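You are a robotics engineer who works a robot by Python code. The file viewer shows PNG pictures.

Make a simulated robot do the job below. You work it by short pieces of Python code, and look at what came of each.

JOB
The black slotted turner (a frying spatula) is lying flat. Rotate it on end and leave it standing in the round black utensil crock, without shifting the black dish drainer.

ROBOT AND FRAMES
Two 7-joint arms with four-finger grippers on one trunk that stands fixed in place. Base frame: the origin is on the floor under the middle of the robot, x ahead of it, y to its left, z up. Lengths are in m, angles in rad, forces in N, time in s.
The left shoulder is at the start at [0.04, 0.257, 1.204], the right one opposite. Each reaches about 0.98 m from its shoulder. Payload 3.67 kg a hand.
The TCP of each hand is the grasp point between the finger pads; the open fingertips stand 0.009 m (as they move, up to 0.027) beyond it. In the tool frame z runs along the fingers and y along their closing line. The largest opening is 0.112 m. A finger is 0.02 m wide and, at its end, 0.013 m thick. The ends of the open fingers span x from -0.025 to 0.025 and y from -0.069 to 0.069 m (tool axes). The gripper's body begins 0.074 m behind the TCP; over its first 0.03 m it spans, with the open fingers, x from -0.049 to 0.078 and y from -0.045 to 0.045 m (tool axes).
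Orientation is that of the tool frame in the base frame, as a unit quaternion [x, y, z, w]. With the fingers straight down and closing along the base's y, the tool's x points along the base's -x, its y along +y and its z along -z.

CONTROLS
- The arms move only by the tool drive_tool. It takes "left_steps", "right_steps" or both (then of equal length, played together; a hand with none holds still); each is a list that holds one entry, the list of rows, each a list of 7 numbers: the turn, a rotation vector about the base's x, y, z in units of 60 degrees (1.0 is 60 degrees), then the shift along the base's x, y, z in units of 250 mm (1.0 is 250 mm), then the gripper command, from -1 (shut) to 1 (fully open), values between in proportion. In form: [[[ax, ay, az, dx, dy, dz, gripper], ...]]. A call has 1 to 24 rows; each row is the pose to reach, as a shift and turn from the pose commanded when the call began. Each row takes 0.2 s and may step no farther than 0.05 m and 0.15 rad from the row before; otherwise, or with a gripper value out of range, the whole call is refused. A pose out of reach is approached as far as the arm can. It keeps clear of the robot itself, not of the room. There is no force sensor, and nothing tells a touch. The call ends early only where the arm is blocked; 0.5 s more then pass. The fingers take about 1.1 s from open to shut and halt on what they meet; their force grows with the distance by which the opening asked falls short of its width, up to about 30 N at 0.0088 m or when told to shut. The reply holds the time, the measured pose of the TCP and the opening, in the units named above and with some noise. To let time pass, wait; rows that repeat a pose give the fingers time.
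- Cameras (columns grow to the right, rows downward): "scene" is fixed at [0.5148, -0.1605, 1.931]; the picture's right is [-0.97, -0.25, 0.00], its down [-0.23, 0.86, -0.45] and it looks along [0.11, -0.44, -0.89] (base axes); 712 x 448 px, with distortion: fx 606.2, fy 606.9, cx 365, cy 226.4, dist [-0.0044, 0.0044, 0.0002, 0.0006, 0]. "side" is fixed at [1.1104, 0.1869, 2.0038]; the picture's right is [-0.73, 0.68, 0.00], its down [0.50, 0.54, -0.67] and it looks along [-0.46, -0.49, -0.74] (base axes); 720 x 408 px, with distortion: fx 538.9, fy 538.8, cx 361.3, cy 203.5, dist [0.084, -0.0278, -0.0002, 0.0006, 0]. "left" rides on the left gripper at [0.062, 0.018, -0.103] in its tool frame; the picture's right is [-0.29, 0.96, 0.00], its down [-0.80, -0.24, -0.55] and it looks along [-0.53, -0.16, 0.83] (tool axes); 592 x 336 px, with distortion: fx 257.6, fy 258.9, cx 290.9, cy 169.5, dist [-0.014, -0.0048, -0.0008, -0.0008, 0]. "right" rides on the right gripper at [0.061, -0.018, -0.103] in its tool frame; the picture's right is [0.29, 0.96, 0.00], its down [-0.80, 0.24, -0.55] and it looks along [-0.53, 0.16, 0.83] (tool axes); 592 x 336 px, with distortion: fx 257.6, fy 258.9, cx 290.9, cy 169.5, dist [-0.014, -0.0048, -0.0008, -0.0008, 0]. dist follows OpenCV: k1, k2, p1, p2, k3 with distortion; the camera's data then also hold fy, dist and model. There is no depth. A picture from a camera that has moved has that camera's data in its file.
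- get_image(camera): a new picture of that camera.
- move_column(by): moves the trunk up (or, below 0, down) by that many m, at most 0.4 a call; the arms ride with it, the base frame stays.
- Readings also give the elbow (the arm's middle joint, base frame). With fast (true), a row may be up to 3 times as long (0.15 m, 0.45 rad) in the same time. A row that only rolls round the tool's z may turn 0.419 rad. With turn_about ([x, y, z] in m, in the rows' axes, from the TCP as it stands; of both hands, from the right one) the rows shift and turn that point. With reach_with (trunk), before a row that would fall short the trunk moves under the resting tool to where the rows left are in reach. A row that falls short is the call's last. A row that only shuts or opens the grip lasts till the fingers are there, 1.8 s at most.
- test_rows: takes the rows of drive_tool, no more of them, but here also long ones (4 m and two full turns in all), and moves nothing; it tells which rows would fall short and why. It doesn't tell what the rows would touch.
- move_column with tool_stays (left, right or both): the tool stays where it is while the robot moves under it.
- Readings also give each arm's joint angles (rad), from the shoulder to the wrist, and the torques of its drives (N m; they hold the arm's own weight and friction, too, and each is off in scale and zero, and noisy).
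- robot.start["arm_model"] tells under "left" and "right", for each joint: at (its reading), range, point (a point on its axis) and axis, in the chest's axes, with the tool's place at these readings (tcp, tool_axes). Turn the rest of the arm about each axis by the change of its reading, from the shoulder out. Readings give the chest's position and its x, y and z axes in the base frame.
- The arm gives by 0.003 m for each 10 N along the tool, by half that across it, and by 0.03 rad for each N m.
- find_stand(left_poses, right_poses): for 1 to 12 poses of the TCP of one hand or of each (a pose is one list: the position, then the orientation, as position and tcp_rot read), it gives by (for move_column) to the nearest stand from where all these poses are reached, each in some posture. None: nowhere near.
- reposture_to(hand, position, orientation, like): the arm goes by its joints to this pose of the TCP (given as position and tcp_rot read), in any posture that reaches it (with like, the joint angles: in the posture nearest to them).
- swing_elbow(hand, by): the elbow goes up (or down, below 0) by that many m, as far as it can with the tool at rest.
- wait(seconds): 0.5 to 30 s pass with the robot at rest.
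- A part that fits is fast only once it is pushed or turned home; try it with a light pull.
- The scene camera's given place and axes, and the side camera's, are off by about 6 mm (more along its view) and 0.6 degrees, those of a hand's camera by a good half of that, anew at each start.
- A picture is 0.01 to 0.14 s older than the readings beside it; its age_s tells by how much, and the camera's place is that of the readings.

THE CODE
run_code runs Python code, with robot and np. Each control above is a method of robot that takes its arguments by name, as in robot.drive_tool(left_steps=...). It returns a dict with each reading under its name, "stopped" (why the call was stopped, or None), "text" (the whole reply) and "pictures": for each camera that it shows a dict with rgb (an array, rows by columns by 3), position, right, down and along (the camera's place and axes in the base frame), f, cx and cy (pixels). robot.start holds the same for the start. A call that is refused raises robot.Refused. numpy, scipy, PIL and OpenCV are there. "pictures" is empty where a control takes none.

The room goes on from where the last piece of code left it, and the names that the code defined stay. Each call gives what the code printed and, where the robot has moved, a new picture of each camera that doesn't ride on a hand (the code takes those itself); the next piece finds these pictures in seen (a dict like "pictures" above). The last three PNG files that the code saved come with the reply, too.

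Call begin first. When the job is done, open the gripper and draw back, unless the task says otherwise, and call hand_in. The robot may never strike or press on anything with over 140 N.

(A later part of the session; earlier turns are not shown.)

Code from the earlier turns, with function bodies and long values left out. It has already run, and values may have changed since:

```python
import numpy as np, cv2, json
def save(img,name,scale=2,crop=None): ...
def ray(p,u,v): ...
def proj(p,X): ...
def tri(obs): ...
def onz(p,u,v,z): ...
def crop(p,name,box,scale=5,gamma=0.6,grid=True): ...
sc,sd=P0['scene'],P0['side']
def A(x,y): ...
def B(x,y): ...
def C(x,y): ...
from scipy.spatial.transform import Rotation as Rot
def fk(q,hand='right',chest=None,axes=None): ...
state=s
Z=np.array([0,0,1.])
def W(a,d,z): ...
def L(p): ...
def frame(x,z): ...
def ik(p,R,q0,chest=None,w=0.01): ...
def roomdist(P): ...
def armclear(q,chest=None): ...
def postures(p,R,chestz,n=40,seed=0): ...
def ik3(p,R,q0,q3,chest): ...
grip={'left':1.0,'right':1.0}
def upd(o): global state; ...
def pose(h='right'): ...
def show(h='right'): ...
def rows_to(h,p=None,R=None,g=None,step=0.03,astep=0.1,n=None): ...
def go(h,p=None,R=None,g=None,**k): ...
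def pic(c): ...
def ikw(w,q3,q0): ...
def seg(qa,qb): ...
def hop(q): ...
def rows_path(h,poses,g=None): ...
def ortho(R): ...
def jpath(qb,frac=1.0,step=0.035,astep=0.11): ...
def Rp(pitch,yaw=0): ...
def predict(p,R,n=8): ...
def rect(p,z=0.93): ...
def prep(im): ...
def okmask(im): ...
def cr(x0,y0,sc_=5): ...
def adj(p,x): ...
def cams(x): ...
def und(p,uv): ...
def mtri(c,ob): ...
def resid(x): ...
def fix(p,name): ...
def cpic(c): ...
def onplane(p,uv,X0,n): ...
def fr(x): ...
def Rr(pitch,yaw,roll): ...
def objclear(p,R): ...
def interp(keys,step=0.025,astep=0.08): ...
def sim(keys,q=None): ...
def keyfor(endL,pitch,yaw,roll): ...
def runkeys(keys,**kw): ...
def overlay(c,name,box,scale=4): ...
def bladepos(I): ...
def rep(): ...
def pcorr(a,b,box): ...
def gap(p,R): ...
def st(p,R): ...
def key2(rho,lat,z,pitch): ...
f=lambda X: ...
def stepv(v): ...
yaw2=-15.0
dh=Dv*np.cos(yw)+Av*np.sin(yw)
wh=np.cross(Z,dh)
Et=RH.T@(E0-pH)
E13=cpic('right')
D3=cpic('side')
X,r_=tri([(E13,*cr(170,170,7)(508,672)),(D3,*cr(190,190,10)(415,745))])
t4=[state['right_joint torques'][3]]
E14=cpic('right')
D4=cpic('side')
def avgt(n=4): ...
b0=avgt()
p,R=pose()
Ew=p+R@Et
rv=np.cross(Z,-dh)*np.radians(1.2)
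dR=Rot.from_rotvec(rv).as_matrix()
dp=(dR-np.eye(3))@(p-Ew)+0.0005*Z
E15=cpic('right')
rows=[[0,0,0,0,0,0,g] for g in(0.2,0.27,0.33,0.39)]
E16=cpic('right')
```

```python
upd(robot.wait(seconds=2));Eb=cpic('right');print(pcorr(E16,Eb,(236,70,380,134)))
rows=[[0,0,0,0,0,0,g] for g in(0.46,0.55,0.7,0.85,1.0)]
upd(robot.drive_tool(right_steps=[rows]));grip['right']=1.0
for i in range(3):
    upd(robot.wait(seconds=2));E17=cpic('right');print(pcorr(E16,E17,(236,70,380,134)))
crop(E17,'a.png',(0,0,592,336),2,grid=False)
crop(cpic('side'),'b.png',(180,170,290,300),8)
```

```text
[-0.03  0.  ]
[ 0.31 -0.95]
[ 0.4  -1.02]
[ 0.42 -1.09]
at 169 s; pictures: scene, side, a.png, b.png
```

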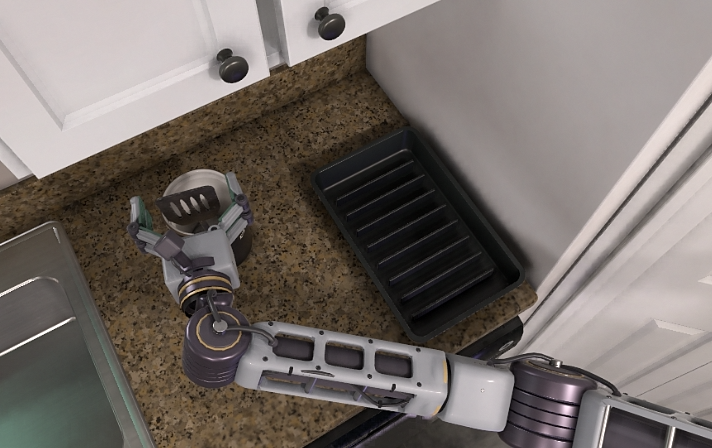

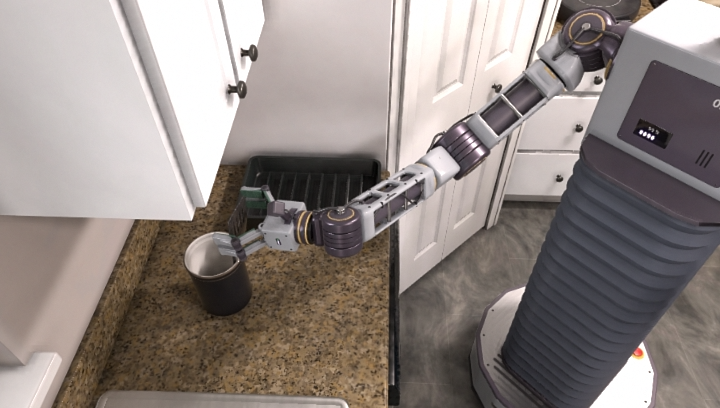

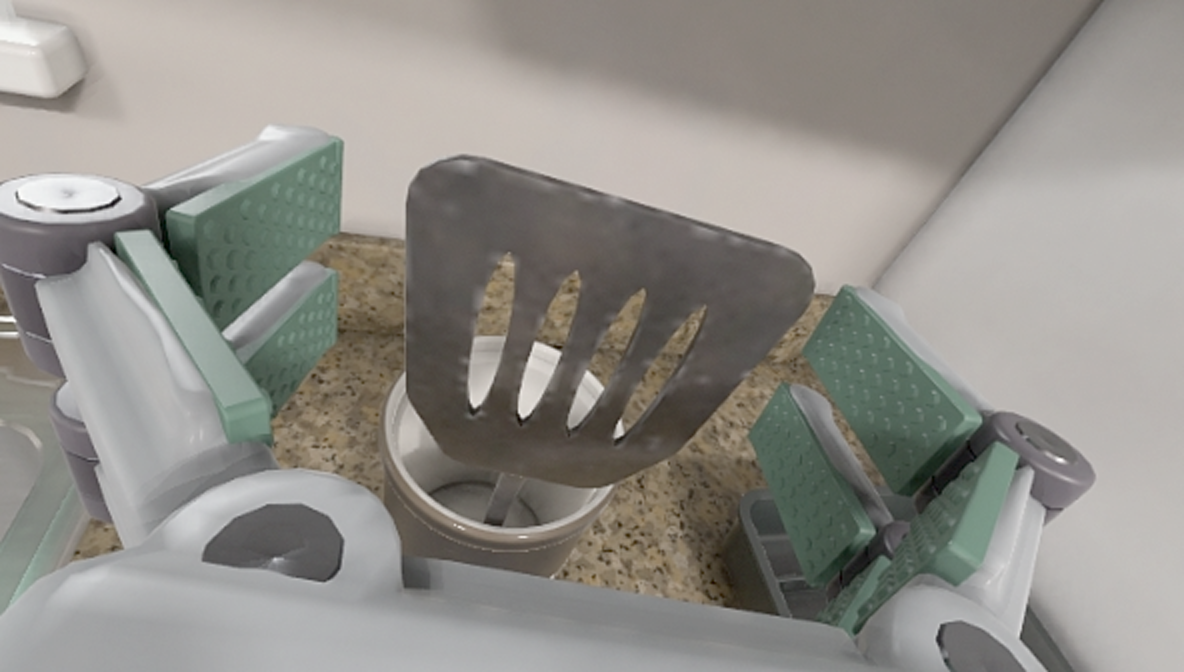

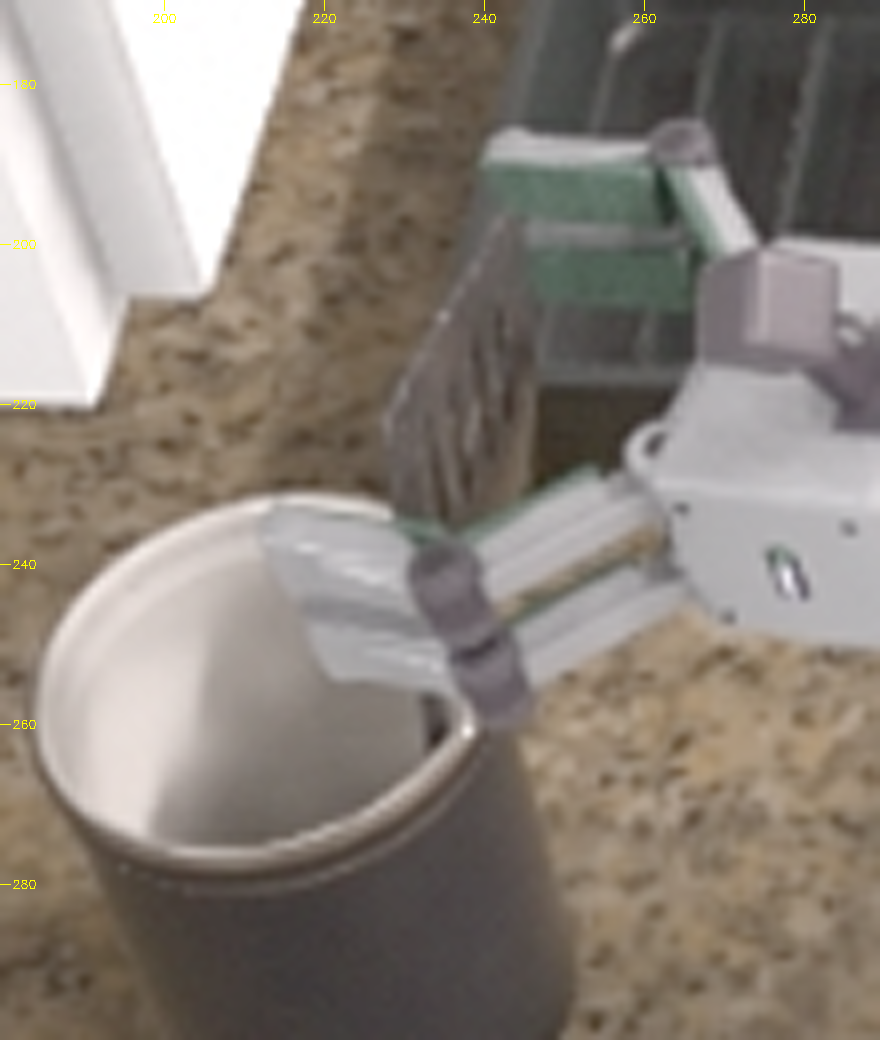

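```python
p,R=pose()
go('right',p-0.07*dh+0.003*Z,R,step=0.012)
go('right',W(0.27,0.73,1.21),Rr(80,yaw2,-180),step=0.02)
upd(robot.wait(seconds=2))
Ef=cpic('right');Sf=cpic('scene');Df=cpic('side')
for i in range(2):
    upd(robot.wait(seconds=30));Eg=cpic('right');Sg=cpic('scene')
    print('blade, hand cam',pcorr(Ef,Eg,(226,40,346,140)),'scene',pcorr(Sf,Sg,(156,180,228,228)))
print('drainer',pcorr(sc,Sg,(296,112,536,352)),'crock',pcorr(sd,cpic('side'),(180,250,230,322)))
crop(Eg,'a.png',(170,10,400,270),4)
crop(Sg,'b.png',(140,150,280,290),7)
crop(cpic('side'),'c.png',(170,170,310,330),6)
```

```text
right stop None p [ 0.7952 -0.4252  1.2074] L [0.2328 0.8712 1.2074] open 0.1122 
  q [ 0.76  0.24 -0.36  1.26 -0.88 -1.36 -1.96] elbowL [-0.037  0.444  1.141] chest z 1.3689 
  x [-0.044  0.151  0.988] z [-0.255  0.954 -0.157] clear [0.228, 0.211, 0.255]
right stop None p [ 0.7191 -0.3016  1.2117] L [0.2711 0.7312 1.2117] open 0.1122 
  q [ 0.62  0.12 -0.46  1.53 -1.   -1.61 -2.03] elbowL [-0.028  0.389  1.102] chest z 1.3685 
  x [-0.046  0.171  0.984] z [-0.257  0.95  -0.177] clear [0.273, 0.32, 0.269]
blade, hand cam [ 0.02 -0.03] scene [ 0.02 -0.02]
blade, hand cam [ 0.03 -0.03] scene [0.02 0.03]
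drainer [0.06 0.1 ] crock [ 0.18 -0.3 ]
at 235 s; pictures: scene, side, a.png, b.png, c.png
```

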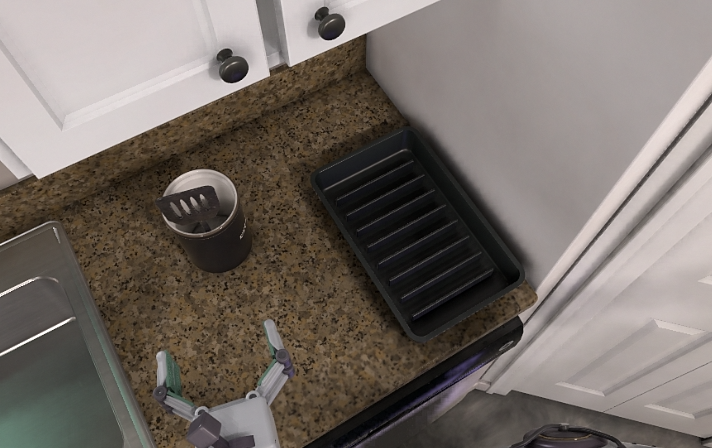

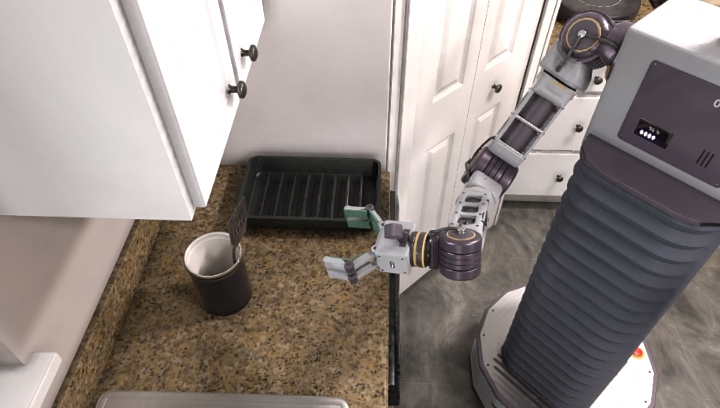

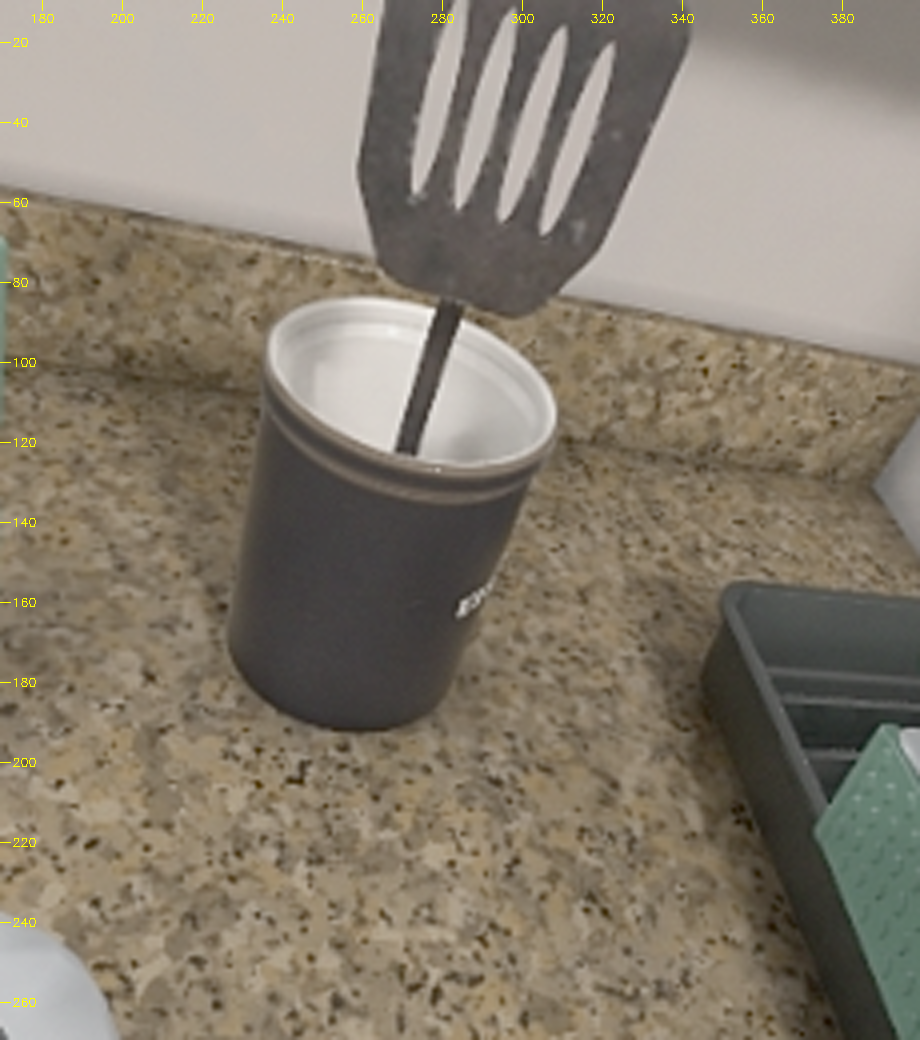

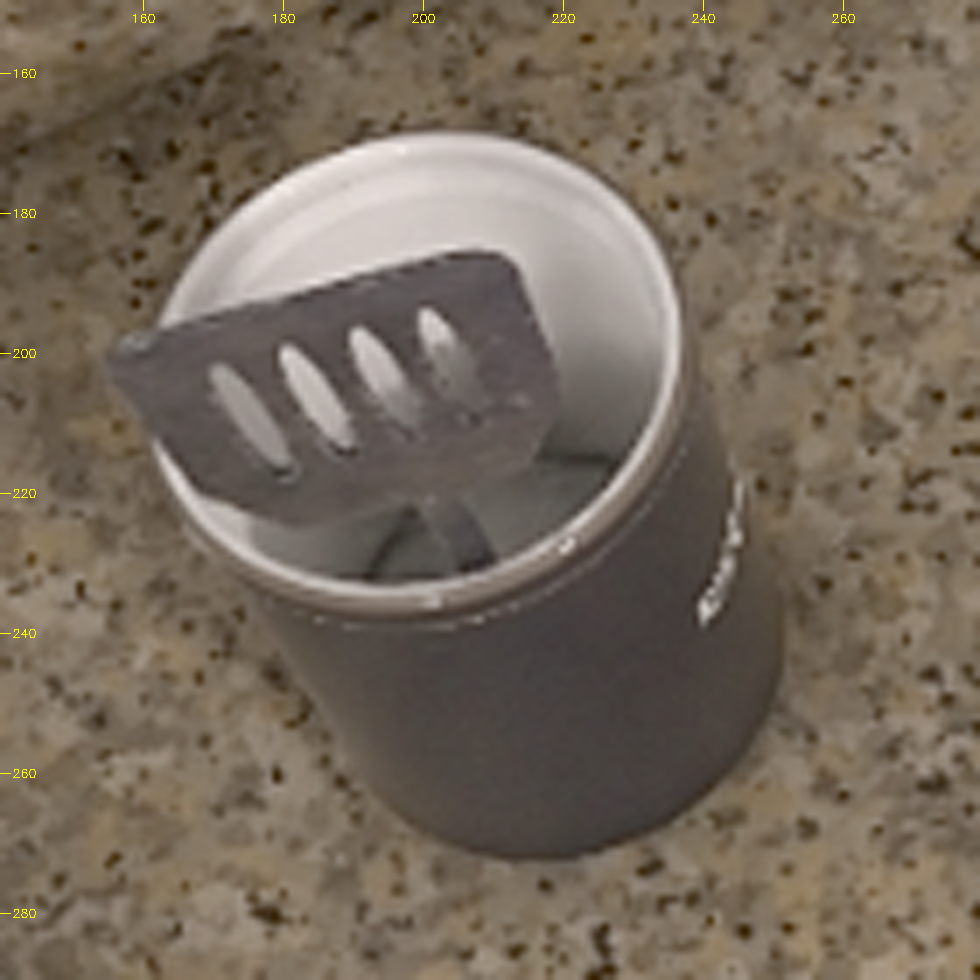

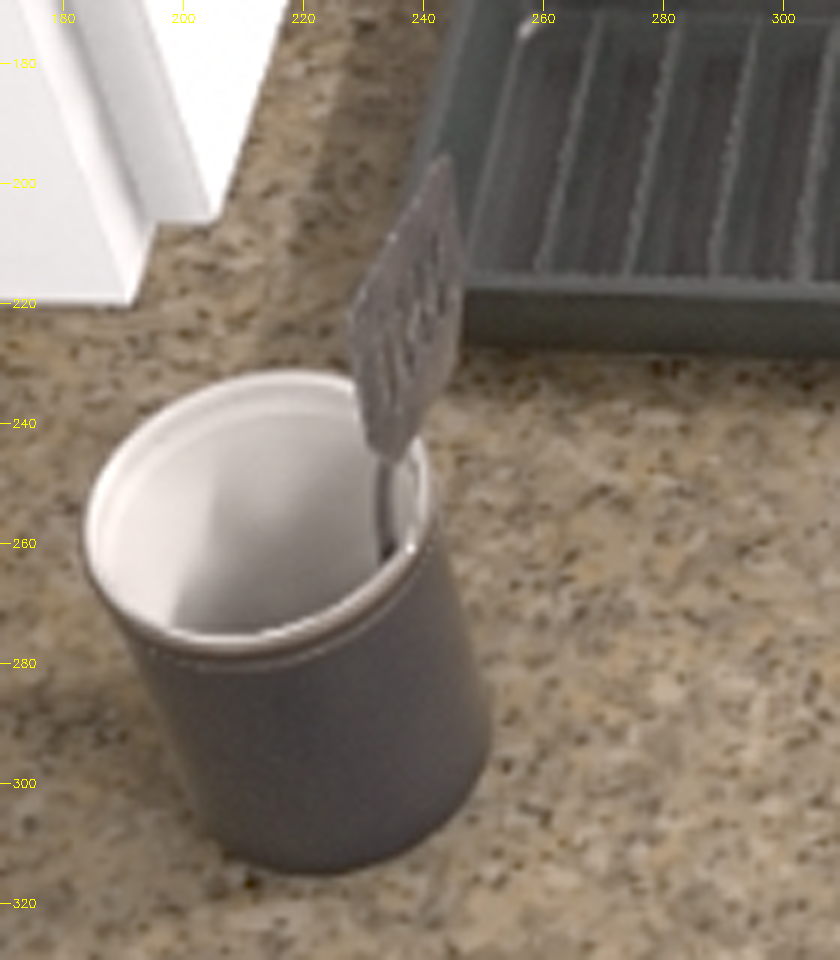

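Request:
hand_in()

```text
Handed in.
```

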